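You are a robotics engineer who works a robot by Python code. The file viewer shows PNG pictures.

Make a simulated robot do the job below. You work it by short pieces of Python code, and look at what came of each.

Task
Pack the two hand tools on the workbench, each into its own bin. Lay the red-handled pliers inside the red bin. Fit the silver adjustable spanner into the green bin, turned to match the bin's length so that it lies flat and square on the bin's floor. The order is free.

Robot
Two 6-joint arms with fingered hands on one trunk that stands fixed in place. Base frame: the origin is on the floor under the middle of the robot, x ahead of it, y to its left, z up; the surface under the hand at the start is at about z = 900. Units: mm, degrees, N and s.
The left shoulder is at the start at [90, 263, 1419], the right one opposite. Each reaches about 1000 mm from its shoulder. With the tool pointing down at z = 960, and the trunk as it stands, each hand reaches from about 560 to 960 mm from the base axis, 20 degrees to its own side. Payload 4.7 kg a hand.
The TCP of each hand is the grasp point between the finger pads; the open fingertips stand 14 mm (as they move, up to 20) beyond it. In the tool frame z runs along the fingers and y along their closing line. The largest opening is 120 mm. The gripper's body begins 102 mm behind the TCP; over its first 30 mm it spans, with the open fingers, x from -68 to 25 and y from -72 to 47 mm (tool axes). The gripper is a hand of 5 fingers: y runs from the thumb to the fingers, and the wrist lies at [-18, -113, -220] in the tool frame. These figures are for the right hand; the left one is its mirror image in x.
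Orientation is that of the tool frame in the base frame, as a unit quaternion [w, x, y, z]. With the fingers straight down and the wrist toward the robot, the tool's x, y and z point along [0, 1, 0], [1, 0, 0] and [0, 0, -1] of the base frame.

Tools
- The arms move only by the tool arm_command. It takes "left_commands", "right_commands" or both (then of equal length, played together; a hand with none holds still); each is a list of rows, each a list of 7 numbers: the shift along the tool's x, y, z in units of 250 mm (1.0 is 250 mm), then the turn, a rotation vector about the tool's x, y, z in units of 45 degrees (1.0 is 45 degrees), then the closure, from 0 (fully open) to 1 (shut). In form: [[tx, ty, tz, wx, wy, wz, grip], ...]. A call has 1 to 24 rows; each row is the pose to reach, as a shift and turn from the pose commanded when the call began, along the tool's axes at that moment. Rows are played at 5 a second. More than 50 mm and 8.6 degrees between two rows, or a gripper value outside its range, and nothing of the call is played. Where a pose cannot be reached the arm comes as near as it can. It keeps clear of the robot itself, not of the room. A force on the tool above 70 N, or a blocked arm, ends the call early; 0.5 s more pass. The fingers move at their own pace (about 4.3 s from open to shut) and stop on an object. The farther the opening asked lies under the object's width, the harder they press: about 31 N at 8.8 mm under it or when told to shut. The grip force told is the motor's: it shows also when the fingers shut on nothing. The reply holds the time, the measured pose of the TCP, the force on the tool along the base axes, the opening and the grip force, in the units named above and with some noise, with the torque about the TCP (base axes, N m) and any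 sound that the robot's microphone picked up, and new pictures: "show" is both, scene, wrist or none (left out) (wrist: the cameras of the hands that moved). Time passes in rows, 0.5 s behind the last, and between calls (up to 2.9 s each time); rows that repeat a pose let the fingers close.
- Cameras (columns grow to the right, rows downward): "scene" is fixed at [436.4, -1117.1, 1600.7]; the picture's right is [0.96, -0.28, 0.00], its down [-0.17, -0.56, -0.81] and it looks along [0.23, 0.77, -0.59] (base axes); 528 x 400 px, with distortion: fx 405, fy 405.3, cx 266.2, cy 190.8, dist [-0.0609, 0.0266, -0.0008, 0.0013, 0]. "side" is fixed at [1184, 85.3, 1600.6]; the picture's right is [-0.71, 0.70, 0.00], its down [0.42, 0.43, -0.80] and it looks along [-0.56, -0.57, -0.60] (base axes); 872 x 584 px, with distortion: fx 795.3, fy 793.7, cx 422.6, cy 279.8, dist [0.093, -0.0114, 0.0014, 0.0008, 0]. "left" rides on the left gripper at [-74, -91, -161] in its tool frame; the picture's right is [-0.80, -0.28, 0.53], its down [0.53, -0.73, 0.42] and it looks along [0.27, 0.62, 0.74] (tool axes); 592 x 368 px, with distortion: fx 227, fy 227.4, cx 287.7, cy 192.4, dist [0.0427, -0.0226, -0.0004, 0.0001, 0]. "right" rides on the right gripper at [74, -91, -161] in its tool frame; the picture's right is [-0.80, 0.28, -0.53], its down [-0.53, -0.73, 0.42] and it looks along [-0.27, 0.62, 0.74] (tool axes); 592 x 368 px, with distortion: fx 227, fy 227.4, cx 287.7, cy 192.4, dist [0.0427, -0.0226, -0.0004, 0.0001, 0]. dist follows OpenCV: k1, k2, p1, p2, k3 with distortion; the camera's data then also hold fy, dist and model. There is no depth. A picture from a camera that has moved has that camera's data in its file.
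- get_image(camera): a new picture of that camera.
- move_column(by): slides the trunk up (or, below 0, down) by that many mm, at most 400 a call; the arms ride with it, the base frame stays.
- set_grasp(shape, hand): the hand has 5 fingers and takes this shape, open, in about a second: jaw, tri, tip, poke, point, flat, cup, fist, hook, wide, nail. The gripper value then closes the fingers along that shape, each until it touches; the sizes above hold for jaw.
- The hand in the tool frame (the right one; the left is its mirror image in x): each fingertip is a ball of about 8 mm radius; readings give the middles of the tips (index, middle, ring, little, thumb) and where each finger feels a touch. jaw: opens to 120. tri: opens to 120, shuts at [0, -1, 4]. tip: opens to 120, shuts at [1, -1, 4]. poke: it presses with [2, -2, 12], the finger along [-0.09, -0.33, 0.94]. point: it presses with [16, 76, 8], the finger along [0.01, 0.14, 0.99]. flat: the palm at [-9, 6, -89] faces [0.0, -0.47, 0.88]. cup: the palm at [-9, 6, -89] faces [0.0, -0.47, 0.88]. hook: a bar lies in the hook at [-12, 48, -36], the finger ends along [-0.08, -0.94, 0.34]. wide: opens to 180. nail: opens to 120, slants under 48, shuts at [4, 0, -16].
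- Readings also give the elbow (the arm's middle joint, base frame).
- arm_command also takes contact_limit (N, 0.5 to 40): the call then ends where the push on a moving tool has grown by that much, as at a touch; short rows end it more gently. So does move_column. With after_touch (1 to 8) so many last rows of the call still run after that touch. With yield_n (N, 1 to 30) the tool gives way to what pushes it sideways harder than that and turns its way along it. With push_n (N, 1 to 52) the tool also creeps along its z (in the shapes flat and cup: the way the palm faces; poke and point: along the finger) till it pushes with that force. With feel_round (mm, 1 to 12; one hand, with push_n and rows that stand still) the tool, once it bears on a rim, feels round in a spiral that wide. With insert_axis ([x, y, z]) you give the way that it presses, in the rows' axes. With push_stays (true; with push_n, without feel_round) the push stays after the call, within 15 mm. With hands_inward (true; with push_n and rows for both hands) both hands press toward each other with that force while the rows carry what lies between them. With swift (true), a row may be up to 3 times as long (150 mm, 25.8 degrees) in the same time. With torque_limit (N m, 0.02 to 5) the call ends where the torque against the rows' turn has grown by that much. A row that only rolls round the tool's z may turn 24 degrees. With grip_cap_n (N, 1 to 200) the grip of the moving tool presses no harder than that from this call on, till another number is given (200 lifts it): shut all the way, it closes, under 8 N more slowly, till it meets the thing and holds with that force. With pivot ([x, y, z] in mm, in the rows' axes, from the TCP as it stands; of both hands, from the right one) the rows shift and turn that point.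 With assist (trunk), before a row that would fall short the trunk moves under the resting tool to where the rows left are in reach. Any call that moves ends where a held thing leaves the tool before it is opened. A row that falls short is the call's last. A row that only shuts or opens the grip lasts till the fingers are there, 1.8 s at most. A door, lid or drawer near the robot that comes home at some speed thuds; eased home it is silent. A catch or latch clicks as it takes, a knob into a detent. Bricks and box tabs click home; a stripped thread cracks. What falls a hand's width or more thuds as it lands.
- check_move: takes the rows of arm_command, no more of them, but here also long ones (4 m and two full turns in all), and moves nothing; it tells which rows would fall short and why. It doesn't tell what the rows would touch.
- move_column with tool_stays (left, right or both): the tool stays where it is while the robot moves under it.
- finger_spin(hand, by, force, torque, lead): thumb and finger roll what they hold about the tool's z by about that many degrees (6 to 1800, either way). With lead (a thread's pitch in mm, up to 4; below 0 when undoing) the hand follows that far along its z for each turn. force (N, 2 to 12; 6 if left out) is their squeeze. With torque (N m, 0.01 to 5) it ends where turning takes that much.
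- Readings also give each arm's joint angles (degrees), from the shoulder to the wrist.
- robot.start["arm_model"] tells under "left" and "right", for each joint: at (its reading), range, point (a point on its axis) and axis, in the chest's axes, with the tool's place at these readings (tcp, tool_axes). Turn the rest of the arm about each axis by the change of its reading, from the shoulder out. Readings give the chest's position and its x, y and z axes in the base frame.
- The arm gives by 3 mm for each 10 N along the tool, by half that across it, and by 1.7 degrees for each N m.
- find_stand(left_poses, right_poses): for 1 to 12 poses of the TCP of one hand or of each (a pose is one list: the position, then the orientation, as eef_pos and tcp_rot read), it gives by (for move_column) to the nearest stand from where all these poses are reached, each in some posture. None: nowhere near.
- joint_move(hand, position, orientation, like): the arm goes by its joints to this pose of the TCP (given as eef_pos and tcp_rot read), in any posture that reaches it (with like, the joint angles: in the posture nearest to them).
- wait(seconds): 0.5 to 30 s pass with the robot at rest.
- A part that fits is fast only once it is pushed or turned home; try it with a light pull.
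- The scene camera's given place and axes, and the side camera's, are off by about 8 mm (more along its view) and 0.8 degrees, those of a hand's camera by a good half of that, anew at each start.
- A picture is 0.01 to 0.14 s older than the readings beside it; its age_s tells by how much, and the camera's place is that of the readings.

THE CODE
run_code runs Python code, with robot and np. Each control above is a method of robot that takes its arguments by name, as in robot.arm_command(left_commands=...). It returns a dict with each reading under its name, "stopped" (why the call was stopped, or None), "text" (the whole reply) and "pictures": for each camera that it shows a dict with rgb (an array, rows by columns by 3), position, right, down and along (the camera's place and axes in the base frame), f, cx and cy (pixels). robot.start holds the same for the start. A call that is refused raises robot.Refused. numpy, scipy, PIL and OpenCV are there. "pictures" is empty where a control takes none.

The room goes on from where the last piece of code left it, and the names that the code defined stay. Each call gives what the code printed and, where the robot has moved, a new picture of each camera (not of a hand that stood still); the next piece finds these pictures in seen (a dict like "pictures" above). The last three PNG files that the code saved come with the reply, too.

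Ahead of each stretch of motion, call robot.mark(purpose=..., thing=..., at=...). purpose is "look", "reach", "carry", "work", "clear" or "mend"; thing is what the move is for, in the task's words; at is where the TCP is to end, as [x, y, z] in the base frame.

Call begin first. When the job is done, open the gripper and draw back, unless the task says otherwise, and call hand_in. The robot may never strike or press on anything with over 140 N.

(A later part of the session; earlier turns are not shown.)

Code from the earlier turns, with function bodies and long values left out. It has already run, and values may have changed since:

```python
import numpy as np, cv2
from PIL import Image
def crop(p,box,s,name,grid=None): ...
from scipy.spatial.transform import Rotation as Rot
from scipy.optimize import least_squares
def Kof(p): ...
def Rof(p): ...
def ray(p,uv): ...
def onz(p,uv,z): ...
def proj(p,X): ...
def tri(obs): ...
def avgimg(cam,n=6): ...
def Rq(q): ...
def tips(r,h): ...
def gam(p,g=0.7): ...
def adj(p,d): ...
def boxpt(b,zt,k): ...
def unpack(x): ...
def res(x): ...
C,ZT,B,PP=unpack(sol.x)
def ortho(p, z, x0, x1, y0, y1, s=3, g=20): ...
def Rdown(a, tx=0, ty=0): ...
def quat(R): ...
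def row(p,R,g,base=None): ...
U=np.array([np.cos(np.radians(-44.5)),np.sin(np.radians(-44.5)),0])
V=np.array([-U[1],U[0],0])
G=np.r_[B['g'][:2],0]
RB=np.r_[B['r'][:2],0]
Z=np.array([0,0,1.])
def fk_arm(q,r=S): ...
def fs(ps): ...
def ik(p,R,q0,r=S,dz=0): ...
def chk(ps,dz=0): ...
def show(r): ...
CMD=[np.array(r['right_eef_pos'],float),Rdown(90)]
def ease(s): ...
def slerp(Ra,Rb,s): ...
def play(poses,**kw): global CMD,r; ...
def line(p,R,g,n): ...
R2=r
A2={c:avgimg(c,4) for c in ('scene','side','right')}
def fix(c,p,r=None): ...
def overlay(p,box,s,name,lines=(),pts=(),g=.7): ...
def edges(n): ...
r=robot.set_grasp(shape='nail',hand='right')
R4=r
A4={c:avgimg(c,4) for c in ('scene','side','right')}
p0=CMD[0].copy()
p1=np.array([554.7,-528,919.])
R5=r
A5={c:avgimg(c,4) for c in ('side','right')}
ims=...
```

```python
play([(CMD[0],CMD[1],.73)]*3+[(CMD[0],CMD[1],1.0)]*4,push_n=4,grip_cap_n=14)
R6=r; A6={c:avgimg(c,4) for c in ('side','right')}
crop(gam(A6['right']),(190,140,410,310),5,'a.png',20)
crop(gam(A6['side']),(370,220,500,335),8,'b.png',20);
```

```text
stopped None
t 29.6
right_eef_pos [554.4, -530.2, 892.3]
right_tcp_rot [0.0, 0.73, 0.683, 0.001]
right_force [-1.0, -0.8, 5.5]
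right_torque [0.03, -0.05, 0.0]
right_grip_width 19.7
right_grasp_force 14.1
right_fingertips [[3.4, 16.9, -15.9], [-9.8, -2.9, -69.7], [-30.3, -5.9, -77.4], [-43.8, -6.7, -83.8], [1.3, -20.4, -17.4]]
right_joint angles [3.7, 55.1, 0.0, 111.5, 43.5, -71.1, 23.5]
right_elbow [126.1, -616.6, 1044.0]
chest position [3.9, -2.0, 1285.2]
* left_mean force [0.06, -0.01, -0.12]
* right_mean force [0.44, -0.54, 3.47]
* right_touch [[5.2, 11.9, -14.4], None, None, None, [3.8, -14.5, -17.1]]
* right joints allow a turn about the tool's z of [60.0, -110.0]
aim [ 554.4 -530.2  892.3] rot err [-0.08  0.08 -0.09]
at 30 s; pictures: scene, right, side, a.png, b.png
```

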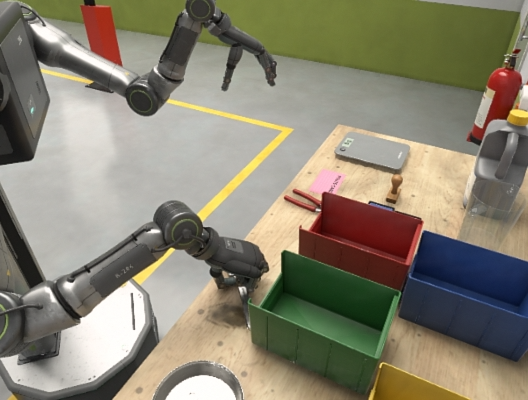

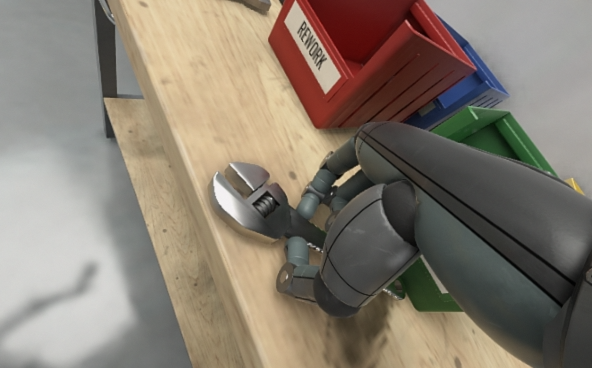

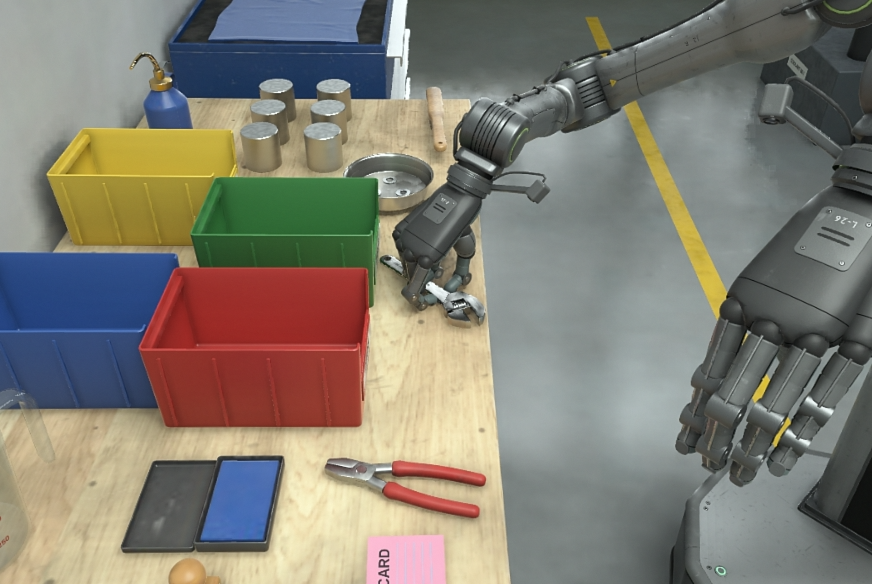

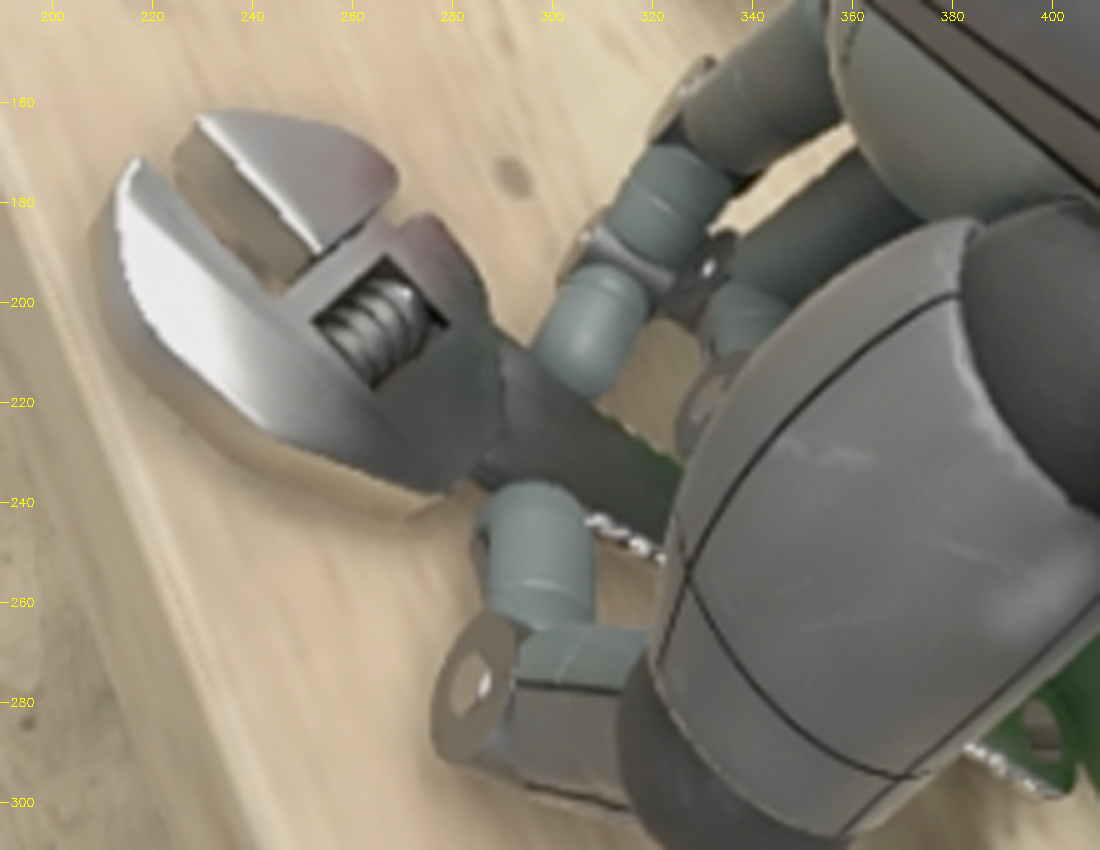

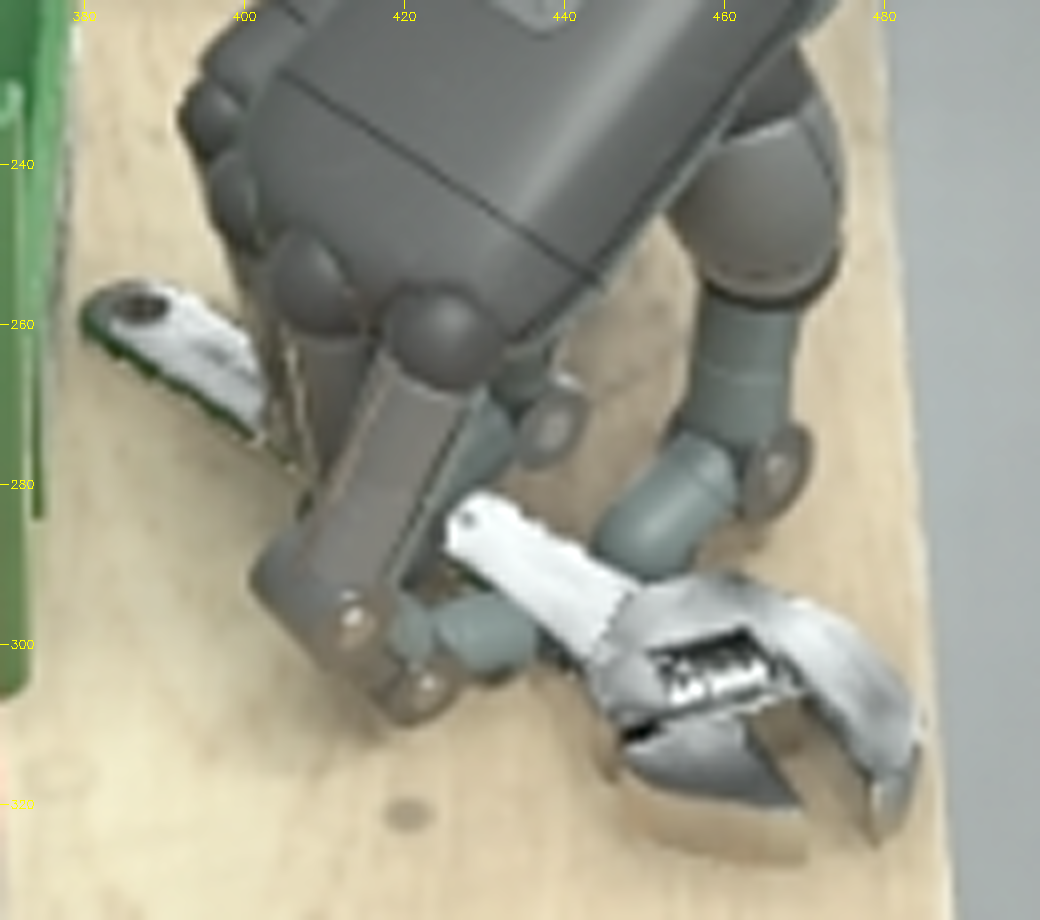

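```python
robot.mark(purpose='carry',thing='silver adjustable spanner',at=[657,-682,897])
p0=CMD[0].copy()
play([(p0+Z*h+np.array([-.12,.12,0])*max(0,h-8),CMD[1],1.0) for h in (2,7,14,22,30,37,40)],grip_cap_n=18)
R7=r; A7={c:avgimg(c,4) for c in ('side','right','scene')}
crop(gam(A7['right']),(190,140,410,310),5,'a.png',20)
crop(gam(A7['side']),(370,200,500,315),8,'b.png',20);
```

```text
stopped None
t 31.5
right_eef_pos [550.4, -524.8, 930.0]
right_tcp_rot [0.0, 0.73, 0.683, 0.0]
right_force [-1.1, 0.5, -2.4]
right_torque [-0.01, -0.02, -0.01]
right_grip_width 14.1
right_grasp_force 18.0
right_fingertips [[3.3, 13.8, -16.1], [-9.7, -2.8, -69.7], [-30.1, -4.6, -78.1], [-43.8, -6.7, -83.8], [3.2, -19.6, -14.0]]
right_joint angles [4.8, 59.6, 0.0, 115.2, 46.6, -73.5, 27.7]
right_elbow [128.9, -634.6, 1071.1]
chest position [4.8, -3.5, 1285.6]
* right_touch [[2.1, 8.4, -11.8], None, None, None, [2.0, -14.0, -6.5]]
* right joints allow a turn about the tool's z of [50.0, -110.0]
aim [ 550.56 -526.36  932.3 ] rot err [ 0.    0.   -0.09]
at 31 s; pictures: scene, right, side, a.png, b.png
```

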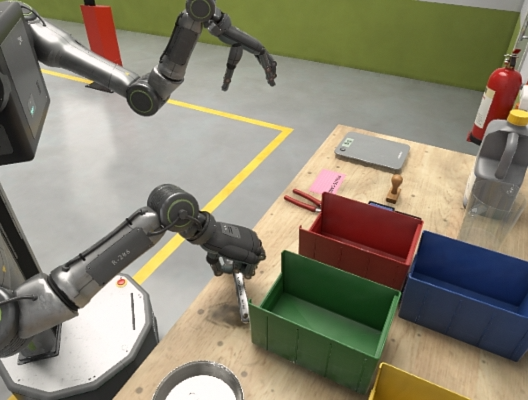

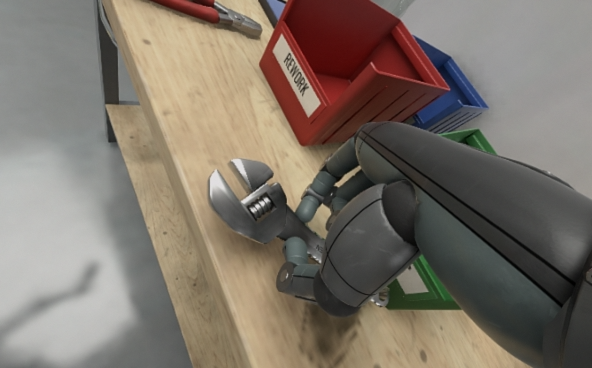

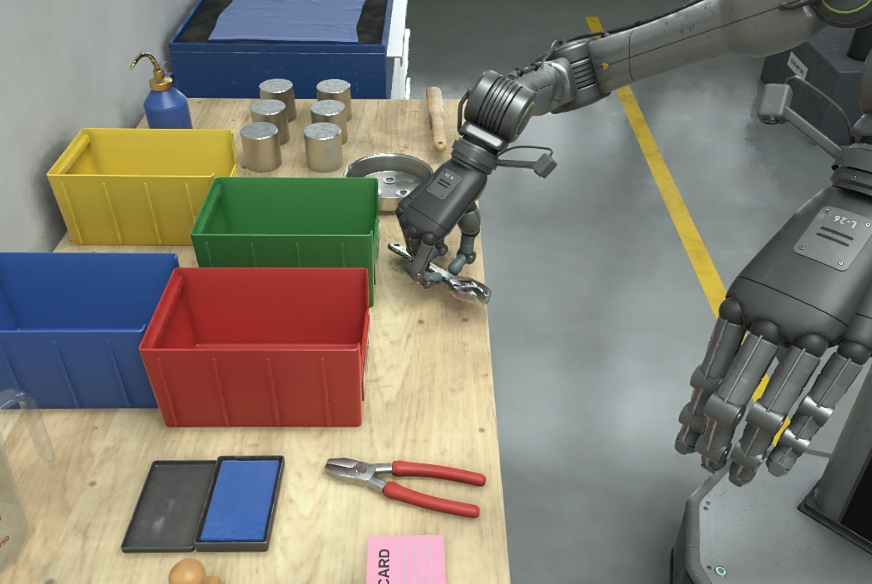

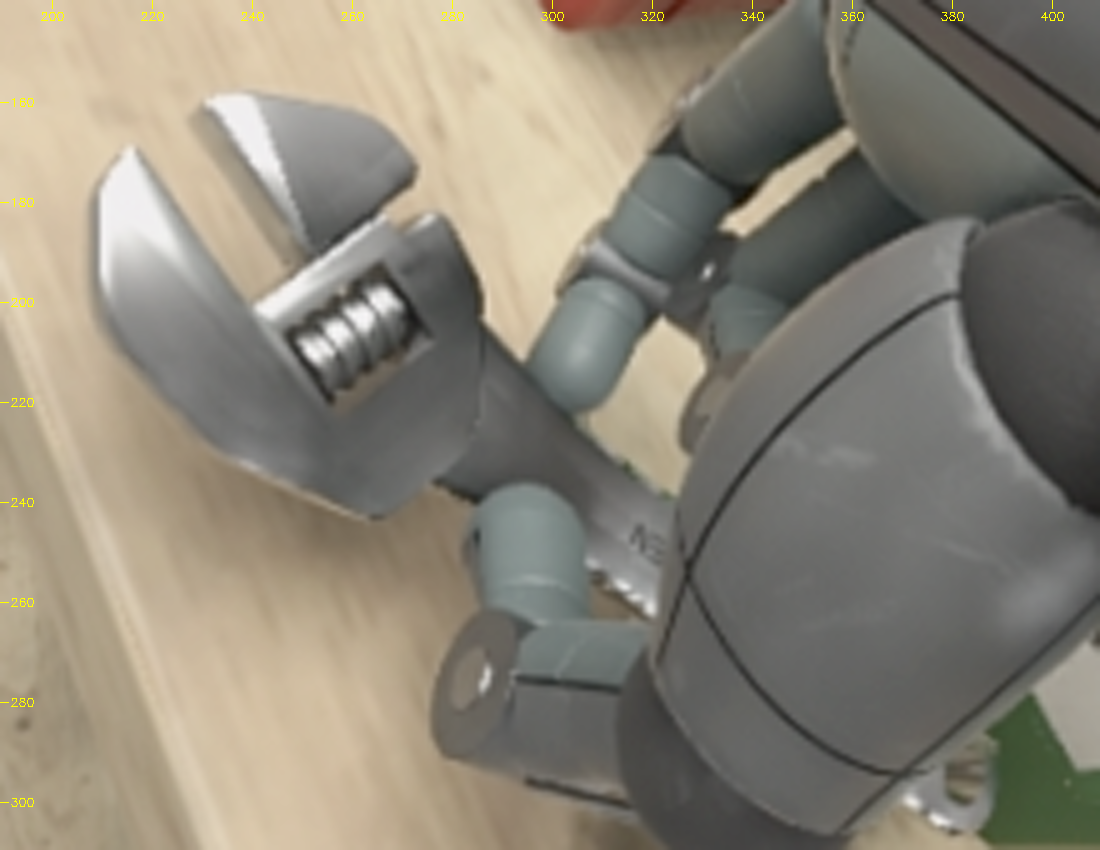

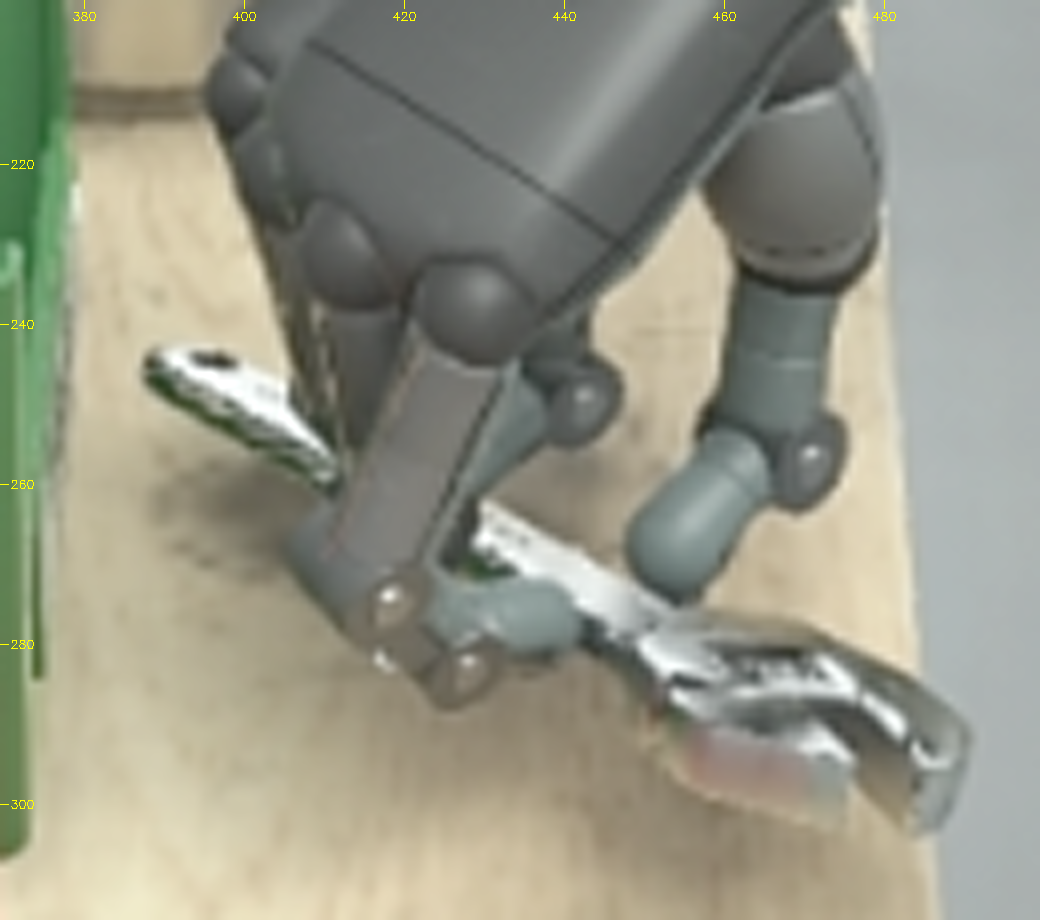

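```python
r=robot.wait(seconds=1.0);show(r)
R8=r; A8={c:avgimg(c,5) for c in ('side','right','scene')}
def flow(a,b,pts):
    ga,gb=[cv2.cvtColor(x['rgb'],cv2.COLOR_RGB2GRAY) for x in (a,b)]
    p=np.array(pts,np.float32).reshape(-1,1,2);return (cv2.calcOpticalFlowPyrLK(ga,gb,p,None,winSize=(11,11))[0]-p)[:,0]
print(flow(A7['right'],A8['right'],[(216,170),(231,160),(260,205),(383,298),(255,220)]))
crop(gam(A8['right']),(190,140,410,320),5,'a.png',20)
crop(gam(A8['scene']),(200,220,290,340),8,'b.png',10)
crop(gam(A6['right']),(330,60,560,340),4,'c.png',20);
```

```text
stopped None
t 32.5
right_eef_pos [550.4, -524.6, 930.2]
right_tcp_rot [0.0, 0.73, 0.683, 0.0]
right_force [-0.6, -0.2, -2.5]
right_torque [0.04, 0.01, 0.0]
right_grip_width 14.1
right_grasp_force 18.3
right_fingertips [[3.3, 13.8, -16.1], [-9.7, -2.8, -69.7], [-30.1, -4.6, -78.1], [-43.8, -6.7, -83.8], [3.2, -19.6, -14.0]]
right_joint angles [4.8, 59.7, 0.0, 115.3, 46.6, -73.5, 27.7]
right_elbow [128.9, -634.6, 1071.1]
chest position [4.8, -3.5, 1285.6]
* left_mean force [-0.1, -0.18, -0.08]
* right_mean force [0.16, -0.09, -2.59]
* right_touch [[2.1, 8.5, -11.7], None, None, None, [3.4, -13.6, -6.8]]
[[-0.1   0.03]
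 [-0.1   0.17]
 [ 0.03  0.01]
 [ 0.03 -0.15]
 [ 0.33  0.23]]
at 32 s; pictures: scene, side, a.png, b.png, c.png
```

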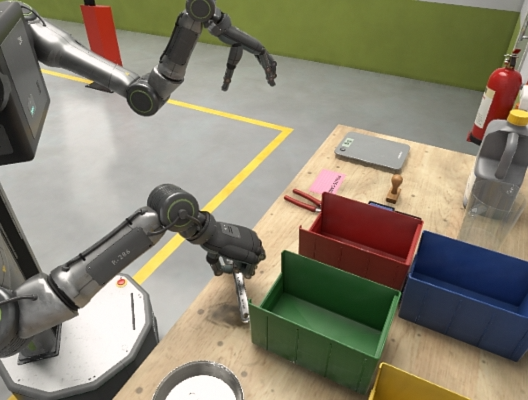

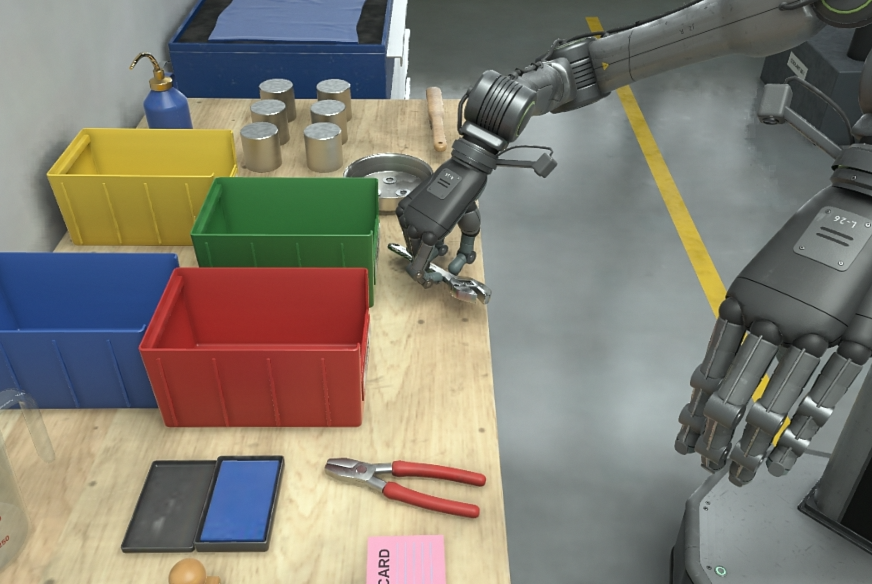

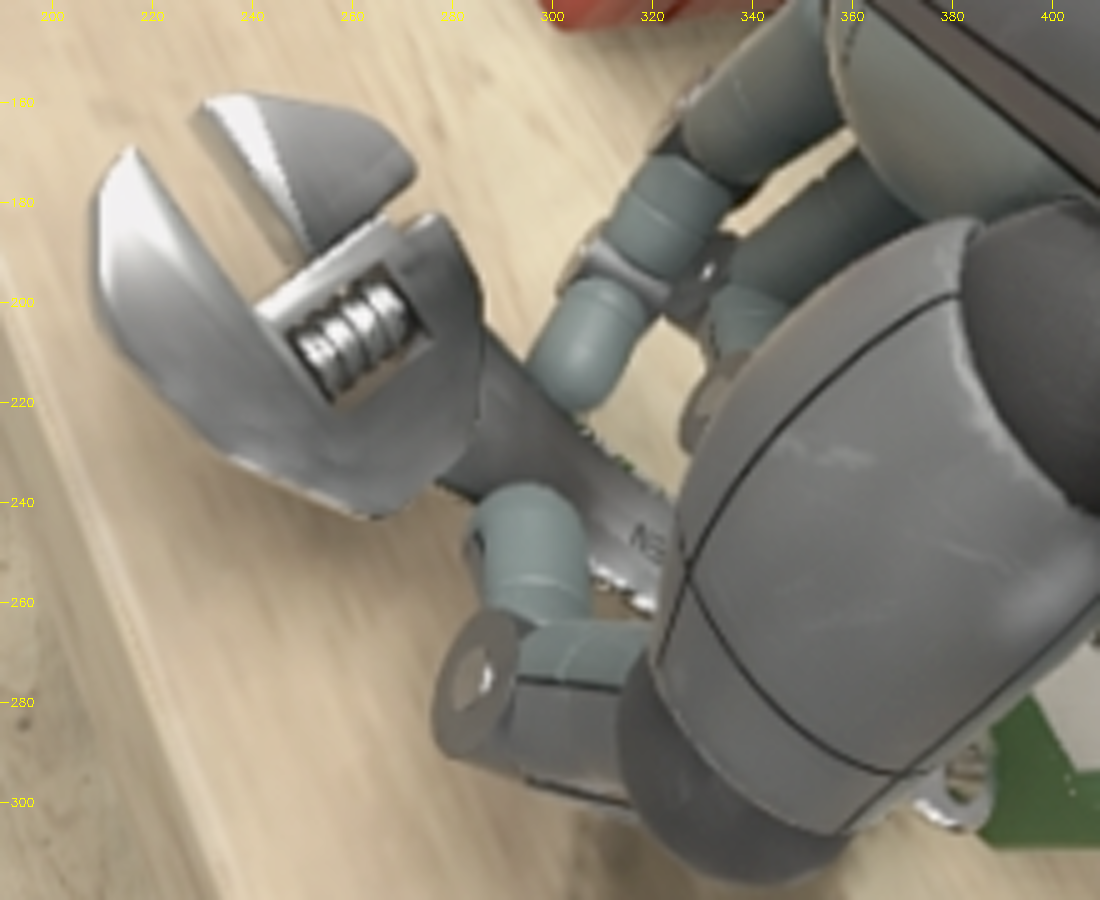

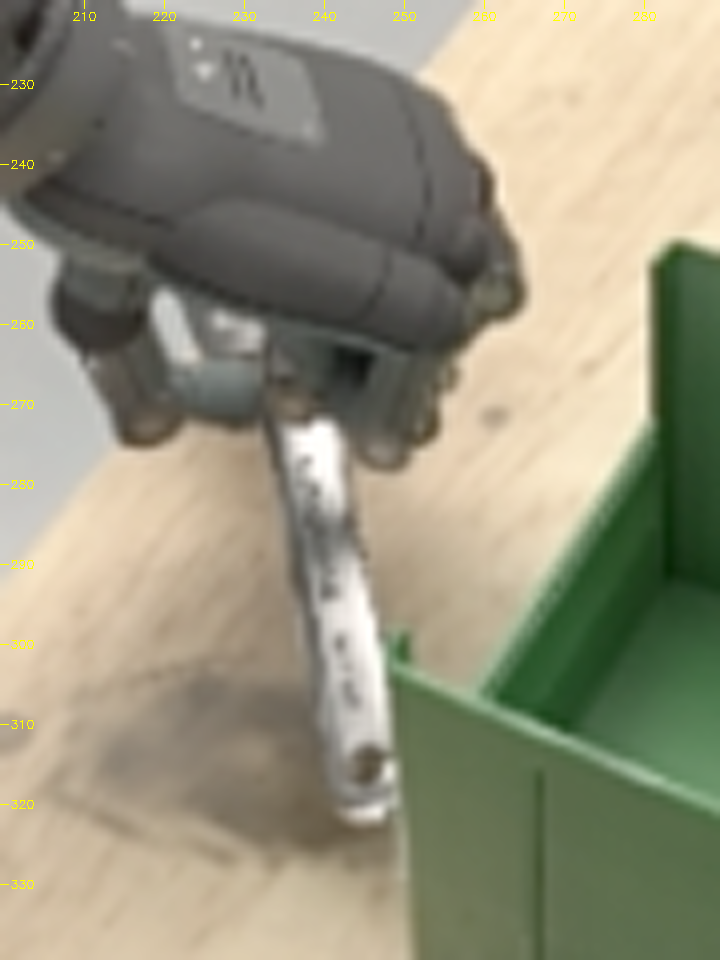

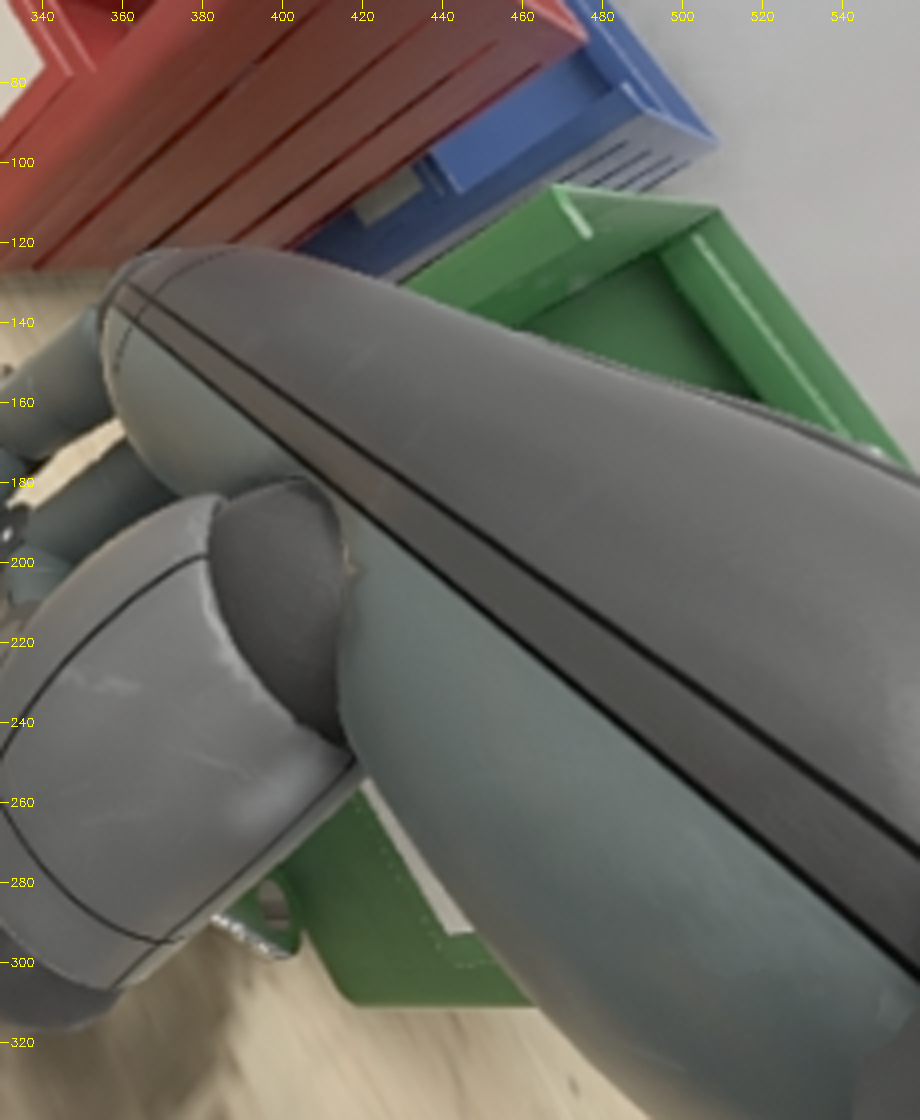

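```python
p6=fix('right',A6['right'],R6);p8=fix('right',A8['right'],R8)
M6=[onz(p6,uv,z) for uv,z in [((252.1,203.3),914),((266.7,190.3),914),((279.7,204.1),914),((264.5,217.5),914),((216.9,171.1),911),((229.3,163.3),912)]]
h6=tri([(p6,(397.9,284.9)),(C['side'],(387.4,257.8))]);print('hole flat',h6,'tip',tri([(p6,(216.9,171.1)),(C['side'],(483.5,315.5))]))
M6.append(h6[0]);M6=np.array(M6)
def tool(r,X): return (np.array(X)-r['right_eef_pos'])@Rq(r['right_tcp_rot'])
def world(r,X): return np.array(X)@Rq(r['right_tcp_rot']).T+r['right_eef_pos']
MT=tool(R6,M6);print(MT)
def inhand(r,obs,x0=np.zeros(6)):
    def T(x,M=MT): return Rot.from_rotvec(np.radians(x[3:])).apply(M-[3,-1,-14])+[3,-1,-14]+x[:3]
    f=lambda x:np.ravel([proj(p,world(r,T(x)[i]))[0]-uv for p,i,uv in obs])
    s=least_squares(f,x0);print('pose',s.x,'res',s.fun);return s.x,T
obs=[(p8,i,uv) for i,uv in enumerate([(246.9,206.7),(266.3,191.9),(276.3,206.9),(256.3,220.9),(216.1,168.7),(230.9,159.7),(382.7,294.1)])]+[(C['side'],6,(396.3,244.4)),(C['scene'],6,(245.6,315.1)),(C['side'],4,(487.6,295.5))]
xh,T=inhand(R8,obs);print(T(xh))
ext=np.array([[MT[6,0]-10,MT[6,1],-8],[40,-24,-8],[55,-24,-8],[55,30,-8],[83,0,-10],[-120,MT[6,1],-12],[3,-1,-14]]);print(T(xh,ext))
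def binc(X,c=G): d=np.array(X)-c;return np.array([d@U,d@V,d[2]])
# back ledge, inner top edge at the pliers-side end; front wall top
p2=fix('right',A2['right'],R2)
X,e=tri([(C['scene'],(394.5,295)),(p6,(503.5,118.5))]);print('ledge g',binc(X),e)
X,e=tri([(C['scene'],(418.2,223.5)),(C['right'],(339,58.5)),(p2,(381.5,25.5))]);print('ledge r',binc(X,RB),e)
for z in (1008,1012,1016): print(z,binc(onz(C['side'],(221,184),z)),binc(onz(C['side'],(182,275.5),z),RB))
X,e=tri([(C['scene'],(281.3,273)),(C['right'],(297,152)),(C['side'],(373.2,266))]);print('front g',binc(X),e)
X,e=tri([(C['scene'],(321.3,212)),(C['right'],(255,57)),(p2,(267.5,26))]);print('front r',binc(X,RB),e)
for z in (902,904): print('floor corner',binc(onz(C['scene'],(283.5,291.5),z)),binc(onz(C['side'],(197,344.5),z),RB))
```

```text
hole flat (array([ 549.55, -639.88,  909.46]), [array([-0.3, -0.1]), array([-0. , -0.1])]) tip (array([ 555.37, -445.77,  918.01]), [array([-5.1, -0. ]), array([-2.2, -1.1])])
[[  49.6    -7.28  -21.64]
 [  43.78    9.64  -21.62]
 [  29.85    5.14  -21.65]
 [  36.98  -12.1   -21.66]
 [  81.88    2.43  -18.58]
 [  77.75   13.61  -19.57]
 [-109.73    2.48  -17.32]]
pose [  1.89  -2.67   3.98 -19.3    5.95   2.77] res [-0.19 -0.22 -0.76  0.3   0.31  1.05  0.72  1.24 -0.64 -0.82 -0.65 -0.48
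 -0.37 -0.25 -0.    0.03 -0.02 -1.95 -3.52 -0.89]
[[  50.88  -10.74  -20.25]
 [  44.      5.05  -25.14]
 [  30.45    0.38  -22.16]
 [  38.65  -15.67  -17.31]
 [  82.61    0.41  -24.1 ]
 [  77.69   10.5   -28.24]
 [-107.65   -4.88   -1.9 ]]
[[-116.71   -2.09    7.94]
 [  43.7   -22.25   -0.93]
 [  58.6   -21.8    -2.57]
 [  55.11   29.1   -20.25]
 [  84.68    1.    -15.38]
 [-117.35   -3.42    4.22]
 [   4.89   -3.67  -10.02]]
ledge g [ 109.55   67.08 1015.39] [array([-0.1,  0.2]), array([ 0.1, -0.4])]
ledge r [ 108.51   67.6  1014.07] [array([-0.1,  0.3]), array([0.2, 0.3]), array([-0.1, -0.9])]
1008 [ 111.04  -79.77 1008.  ] [ 111.13  -77.09 1008.  ]
1012 [ 109.02  -72.91 1012.  ] [ 109.09  -71.74 1012.  ]
1016 [ 106.99  -66.05 1016.  ] [ 107.06  -66.4  1016.  ]
front g [-114.5    63.1   966.03] [array([-0.2, -0.4]), array([-0.7,  0.4]), array([-1.1, -0.4])]
front r [-112.86   62.96  966.9 ] [array([0. , 0.1]), array([-0.1,  0.9]), array([ 0.1, -2. ])]
floor corner [-110.04   68.81  902.  ] [108.77 -68.81 902.  ]
floor corner [-109.38   67.31  904.  ] [107.92 -66.57 904.  ]
at 32 s; pictures: none, as the robot has not moved
```

```python
xh,T=inhand(R8,obs[:-1]);print(T(xh,ext))
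for n,a,b in [('thumbIP',(466.8,278.3),(286.3,276.1)),('DIP',(422.9,305.4),(305.5,189.5)),('PIP',(413.5,296.6),(325.5,158.5))]:
    X,e=tri([(C['side'],a),(p6,b)]);print(n,tool(R6,X),e)
def ontoolx(r,p,uv,x):
    o,d=ray(p,uv);o=tool(r,o);d=d@Rq(r['right_tcp_rot']);return o+d*(x-o[0])/d[0]
for n,uv in [('thumbIP',(470.1,262.9)),('DIP',(418,292.4)),('PIP',(410.1,282))]: print('open33',n,ontoolx(R5,C['side'],uv,14),ontoolx(R5,C['side'],uv,18))
for n,uv,x in [('PIP outer',(265,256),8),('thumbIP outer',(213.7,272),3),('thumb base',(206,257),3),('knuckle',(261,243),12),('mid PIP',(256.5,266),-10)]: print(n,ontoolx(R8,C['scene'],uv,x))
# handle axis on the bench (edges in the hand camera)
p4=fix('right',A4['right'],R4)
im=ortho(p6,909.5,520,600,-660,-440,5);im2=ortho(fix('side',A4['side']),909,520,600,-660,-440,5);im3=ortho(fix('scene',A4['scene']),909,520,600,-660,-440,5)
Image.fromarray(np.hstack([im,im2,im3])).save('a.png')
```

```text
pose [  1.11  -0.74   6.51 -21.1    4.77   3.55] res [-0.23 -0.7  -0.83  0.27 -0.03  0.78  0.35  0.46  0.56 -0.43  0.26  0.14
 -0.18  0.09 -0.41  0.08  0.11 -1.44]
[[-117.82   -1.88    8.2 ]
 [  43.07  -19.31    2.87]
 [  57.99  -18.63    1.48]
 [  53.91   31.65  -17.79]
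 [  83.89    4.26  -11.54]
 [-118.36   -3.34    4.51]
 [   4.11   -1.74   -7.49]]
thumbIP [ 11.1  -44.69 -26.23] [array([-0.8, -0.7]), array([-2.4, -0. ])]
DIP [ 11.25  36.27 -18.02] [array([-0.2, -0.2]), array([-0.5, -0. ])]
PIP [ 14.07  54.92 -44.28] [array([-0. , -0.1]), array([-0.1, -0. ])]
open33 thumbIP [ 14.   -46.85 -28.4 ] [ 18.   -42.91 -32.45]
open33 DIP [ 14.    48.26 -24.11] [ 18.    51.62 -28.18]
open33 PIP [ 14.    61.7  -48.22] [ 18.    64.97 -52.14]
PIP outer [  8.    61.68 -30.63]
thumbIP outer [  3.   -52.53 -13.81]
thumb base [  3.   -64.54 -62.49]
knuckle [ 12.    54.03 -67.7 ]
mid PIP [-10.    38.74 -23.68]
at 32 s; pictures: a.png
```

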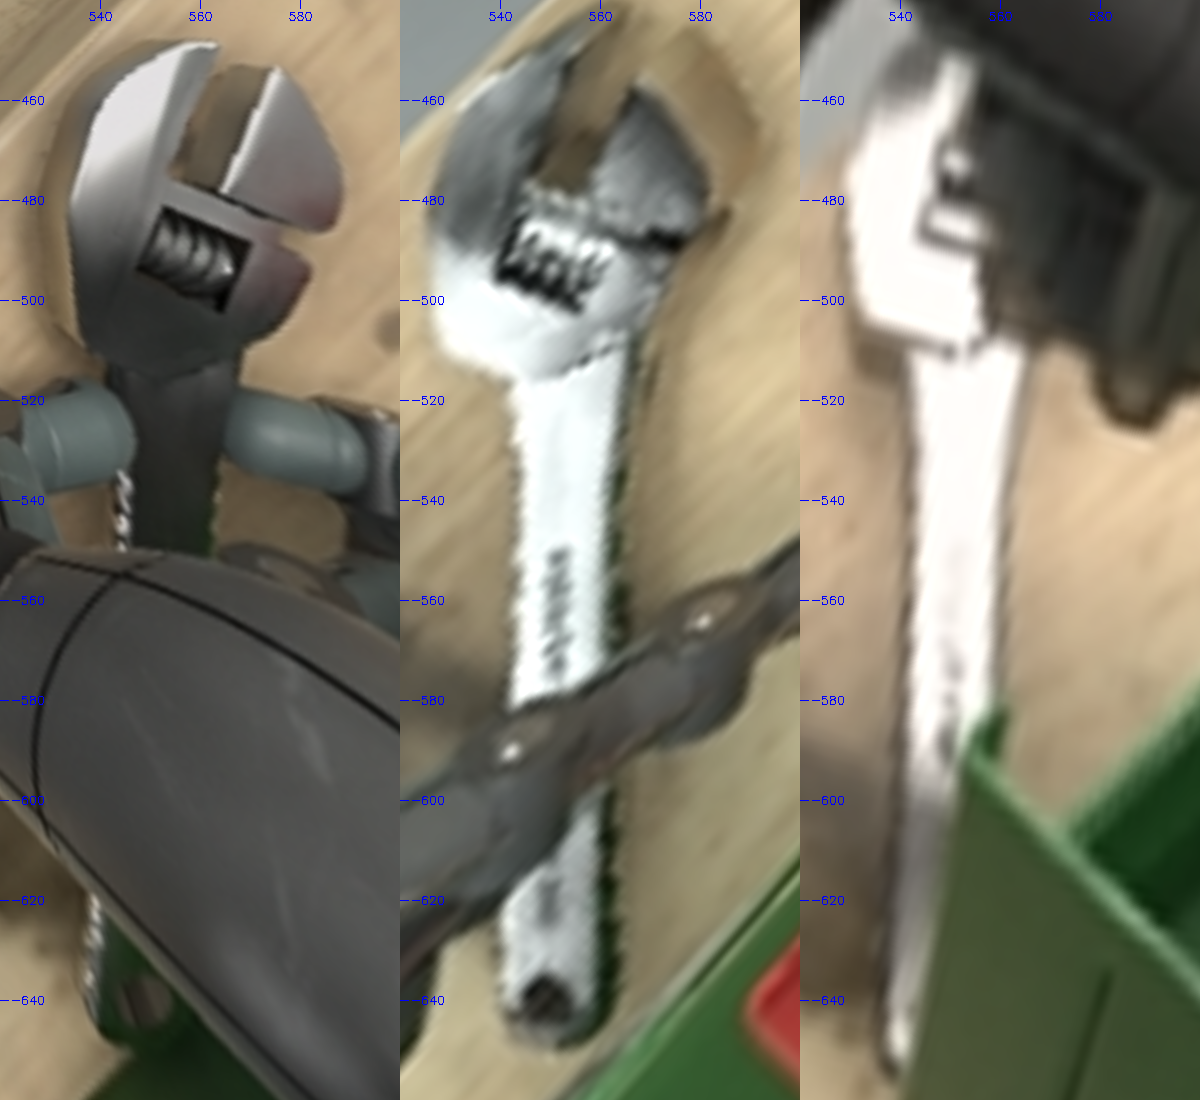

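```python
ax=T(xh,ext)[6]-T(xh,ext)[5];ax/=np.linalg.norm(ax)
w=Rdown(135.5,10,-4.5)@ax;aG=135.5+(135.5-np.degrees(np.arctan2(w[1],w[0])));RG=Rdown(aG,10,-4.5);print(aG,RG@ax)
SPN=np.vstack([T(xh,ext),np.linspace([-110,-3,4],[4,-2,-7],8)])
HAND=[((8,55,-44),10),((6,36,-18),9),((3,14,-16),9),((3,-45,-26),10),((3,-50,-65),16),((12,40,-85),13),((-55,25,-95),13),((-10,30,-32),10),((-50,25,-45),9),((-15,-45,-125),28),((-18,-77,-172),36),((77,-98,-170),22)]
def clear(P,R,extra,er=5):
    pts=np.array([h[0] for h in HAND]+list(extra),float)@R.T+P;rad=np.array([h[1] for h in HAND]+[er]*len(extra));best=(1e9,)
    for nm,c in (('g',G),('r',RB)):
        q=np.array([binc(p,c) for p in pts]);t=4.2*(1-np.clip((q[:,2]-900)/124,0,1));q[:,0]+=np.sign(q[:,0])*t;q[:,1]+=np.sign(q[:,1])*t
        for wn,l,h in (('left',(-116.7,72.5,900),(116.7,75,1023.5)),('right',(-116.7,-75,900),(116.7,-72.5,1023.5)),('back',(114,-75,900),(116.7,75,1023.5)),('ledge',(108.5,-75,1003),(116.7,75,1015)),('front',(-117.5,-75,900),(-113.5,75,967)),('postL',(-116.7,62,900),(-114,75,1023.5)),('postR',(-116.7,-75,900),(-114,-62,1023.5))):
            d=np.linalg.norm(q-np.clip(q,l,h),axis=1)-rad;i=d.argmin()
            if d[i]<best[0]:best=(round(d[i],1),nm,wn,int(i))
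    return best
def sm(s,a,b): return ease(np.clip((s-a)/(b-a),0,1))
CMD[0]=np.array(R8['right_eef_pos'],float)
PG=G-17.5*U-10.5*V
p0=CMD[0].copy();path=[]
for s in np.arange(1,25)/24:
    k=sm(s,.28,1);p=p0+(PG-p0)*k;p[2]=p0[2]+(1050-p0[2])*sm(s,0,.46)-12*sm(s,.8,1)
    path.append((p,slerp(CMD[1],RG,sm(s,.26,.94)),1.0))
for p,R,g in path: print(p,clear(p,R,SPN))
for z in (1020,1000,980,960,940,920,903): print(z,clear(PG+z*Z,RG,SPN,0))
print([binc(PG+RG@x) for x in SPN[:7]])
print(robot.check_move(right_commands=[row(*x) for x in path[1:]]+[row(PG+900*Z,RG,1)])['text'])
```

```text
136.81455627492338 [-0.71  0.7   0.02]
[ 550.4  -524.6   932.97] (np.float64(15.4), 'g', 'front', 12)
[ 550.4  -524.6   940.57] (np.float64(15.2), 'g', 'front', 12)
[ 550.4  -524.6   951.93] (np.float64(14.8), 'g', 'front', 12)
[ 550.4  -524.6   965.98] (np.float64(14.3), 'g', 'front', 12)
[ 550.4  -524.6   981.66] (np.float64(14.9), 'g', 'front', 12)
[ 550.4  -524.6   997.89] (np.float64(20.9), 'g', 'postR', 17)
[ 550.47 -524.74 1013.61] (np.float64(20.6), 'g', 'postR', 17)
[ 551.91 -527.36 1027.75] (np.float64(18.1), 'g', 'postR', 17)
[ 554.98 -533.01 1039.24] (np.float64(18.5), 'g', 'postR', 12)
[ 559.48 -541.26 1047.01] (np.float64(25.1), 'g', 'postR', 12)
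[ 565.19 -551.71 1050.  ] (np.float64(36.0), 'g', 'postR', 12)
[ 571.86 -563.96 1050.  ] (np.float64(39.4), 'g', 'right', 12)
[ 579.29 -577.58 1050.  ] (np.float64(38.8), 'g', 'postL', 1)
[ 587.25 -592.17 1050.  ] (np.float64(33.6), 'g', 'postL', 1)
[ 595.51 -607.32 1050.  ] (np.float64(32.1), 'g', 'postL', 1)
[ 603.85 -622.61 1050.  ] (np.float64(34.7), 'g', 'postL', 1)
[ 612.05 -637.65 1050.  ] (np.float64(35.5), 'g', 'postL', 15)
[ 619.88 -652.01 1050.  ] (np.float64(33.9), 'g', 'postL', 15)
[ 627.12 -665.29 1050.  ] (np.float64(37.1), 'g', 'postL', 15)
[ 633.55 -677.07 1049.11] (np.float64(42.5), 'g', 'postL', 15)
[ 638.93 -686.95 1046.2 ] (np.float64(32.6), 'g', 'back', 12)
[ 643.06 -694.51 1042.51] (np.float64(24.0), 'g', 'back', 12)
[ 645.7  -699.35 1039.35] (np.float64(18.1), 'g', 'back', 12)
[ 646.63 -701.06 1038.  ] (np.float64(15.8), 'g', 'back', 12)
1020 (np.float64(10.1), 'g', 'ledge', 12)
1000 (np.float64(7.0), 'g', 'ledge', 17)
980 (np.float64(11.2), 'g', 'left', 0)
960 (np.float64(9.4), 'g', 'front', 16)
940 (np.float64(7.4), 'g', 'right', 4)
920 (np.float64(6.8), 'g', 'right', 4)
903 (np.float64(6.2), 'g', 'right', 4)
[array([100.61, -10.26,   1.47]), array([-59.88, -31.28,  -2.83]), array([-74.87, -30.82,  -2.75]), array([-73.18,  22.12,   7.77]), array([-102.11,   -6.82,    4.04]), array([100.87, -11.05,   5.39]), array([-22.18, -11.05,   7.34])]
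every row is in reach
right fingertips at the last pose, as now bent (base frame): [[654.0, -686.0, 914.0], [657.0, -697.0, 971.0], [670.0, -711.0, 980.0], [679.0, -721.0, 988.0], [631.0, -711.0, 919.0]]
at 32 s; pictures: scene, side
```

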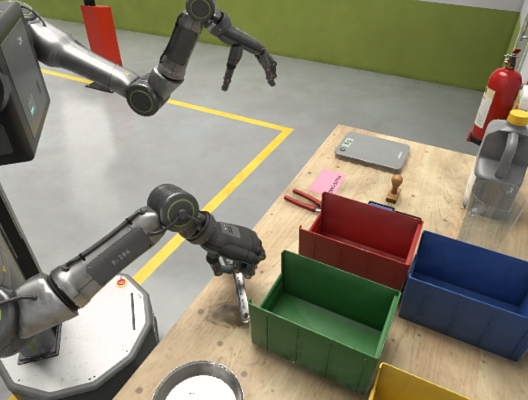

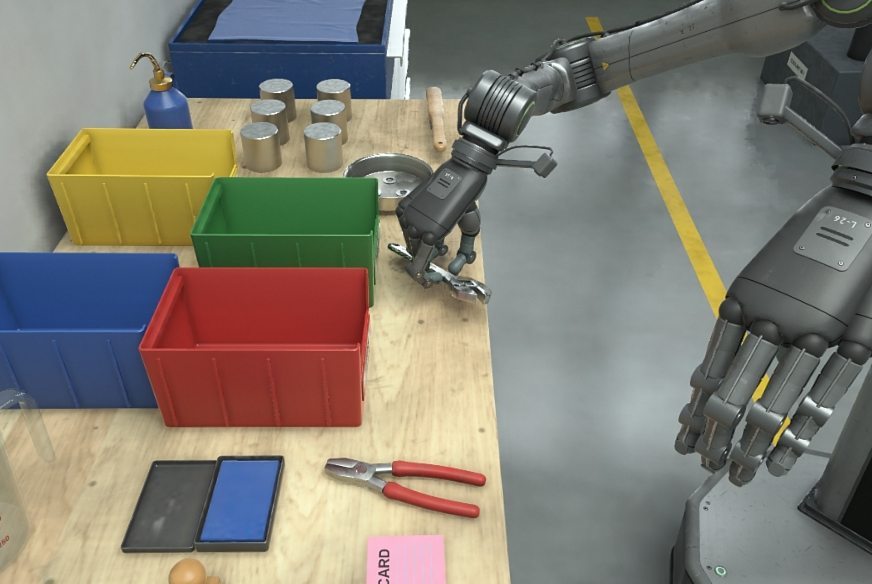

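```python
robot.mark(purpose='carry',thing='silver adjustable spanner',at=[float(PG[0]),float(PG[1]),904])
play(path)
R9=r; A9={c:avgimg(c,4) for c in ('side','right','scene')}
print(flow(A8['right'],A9['right'],[(216,170),(231,160),(260,205),(383,298),(255,220)]))
p9=fix('right',A9['right'],R9);pts=list(world(R9,T(xh)))+list(world(R9,SPN[[4,5]]))
overlay(p9,(100,30,500,368),3,'a.png',edges('g'),pts)
overlay(fix('scene',A9['scene']),(230,180,430,400),5,'b.png',edges('g'),pts)
overlay(fix('side',A9['side']),(170,90,420,280),5,'c.png',edges('g'),pts)
```

```text
stopped None
t 38.4
right_eef_pos [646.3, -702.2, 1039.0]
right_tcp_rot [0.004, 0.367, 0.925, -0.095]
right_force [0.1, -0.8, -3.8]
right_torque [0.02, -0.03, -0.03]
right_grip_width 12.4
right_grasp_force 18.0
right_fingertips [[4.4, 13.7, -14.3], [-9.7, -2.8, -69.7], [-30.1, -4.6, -78.1], [-43.8, -6.7, -83.8], [3.1, -20.1, -16.0]]
right_joint angles [41.3, 63.0, 0.0, 54.3, 73.3, -94.7, -63.9]
right_elbow [309.0, -618.7, 1188.0]
chest position [5.5, -4.6, 1287.0]
* right_touch [[4.2, 8.7, -11.9], None, None, None, [3.3, -13.9, -6.8]]
* right joints allow a turn about the tool's z of [140.0, -20.0]
aim [ 646.63 -701.06 1038.  ] rot err [-0.02  0.07  0.09]
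[[ -68.79  144.83]
 [  -0.04 -187.06]
 [  28.99 -167.13]
 [  26.98  -18.18]
 [-106.22   19.5 ]]
at 38 s; pictures: scene, right, side, a.png, b.png, c.png
```

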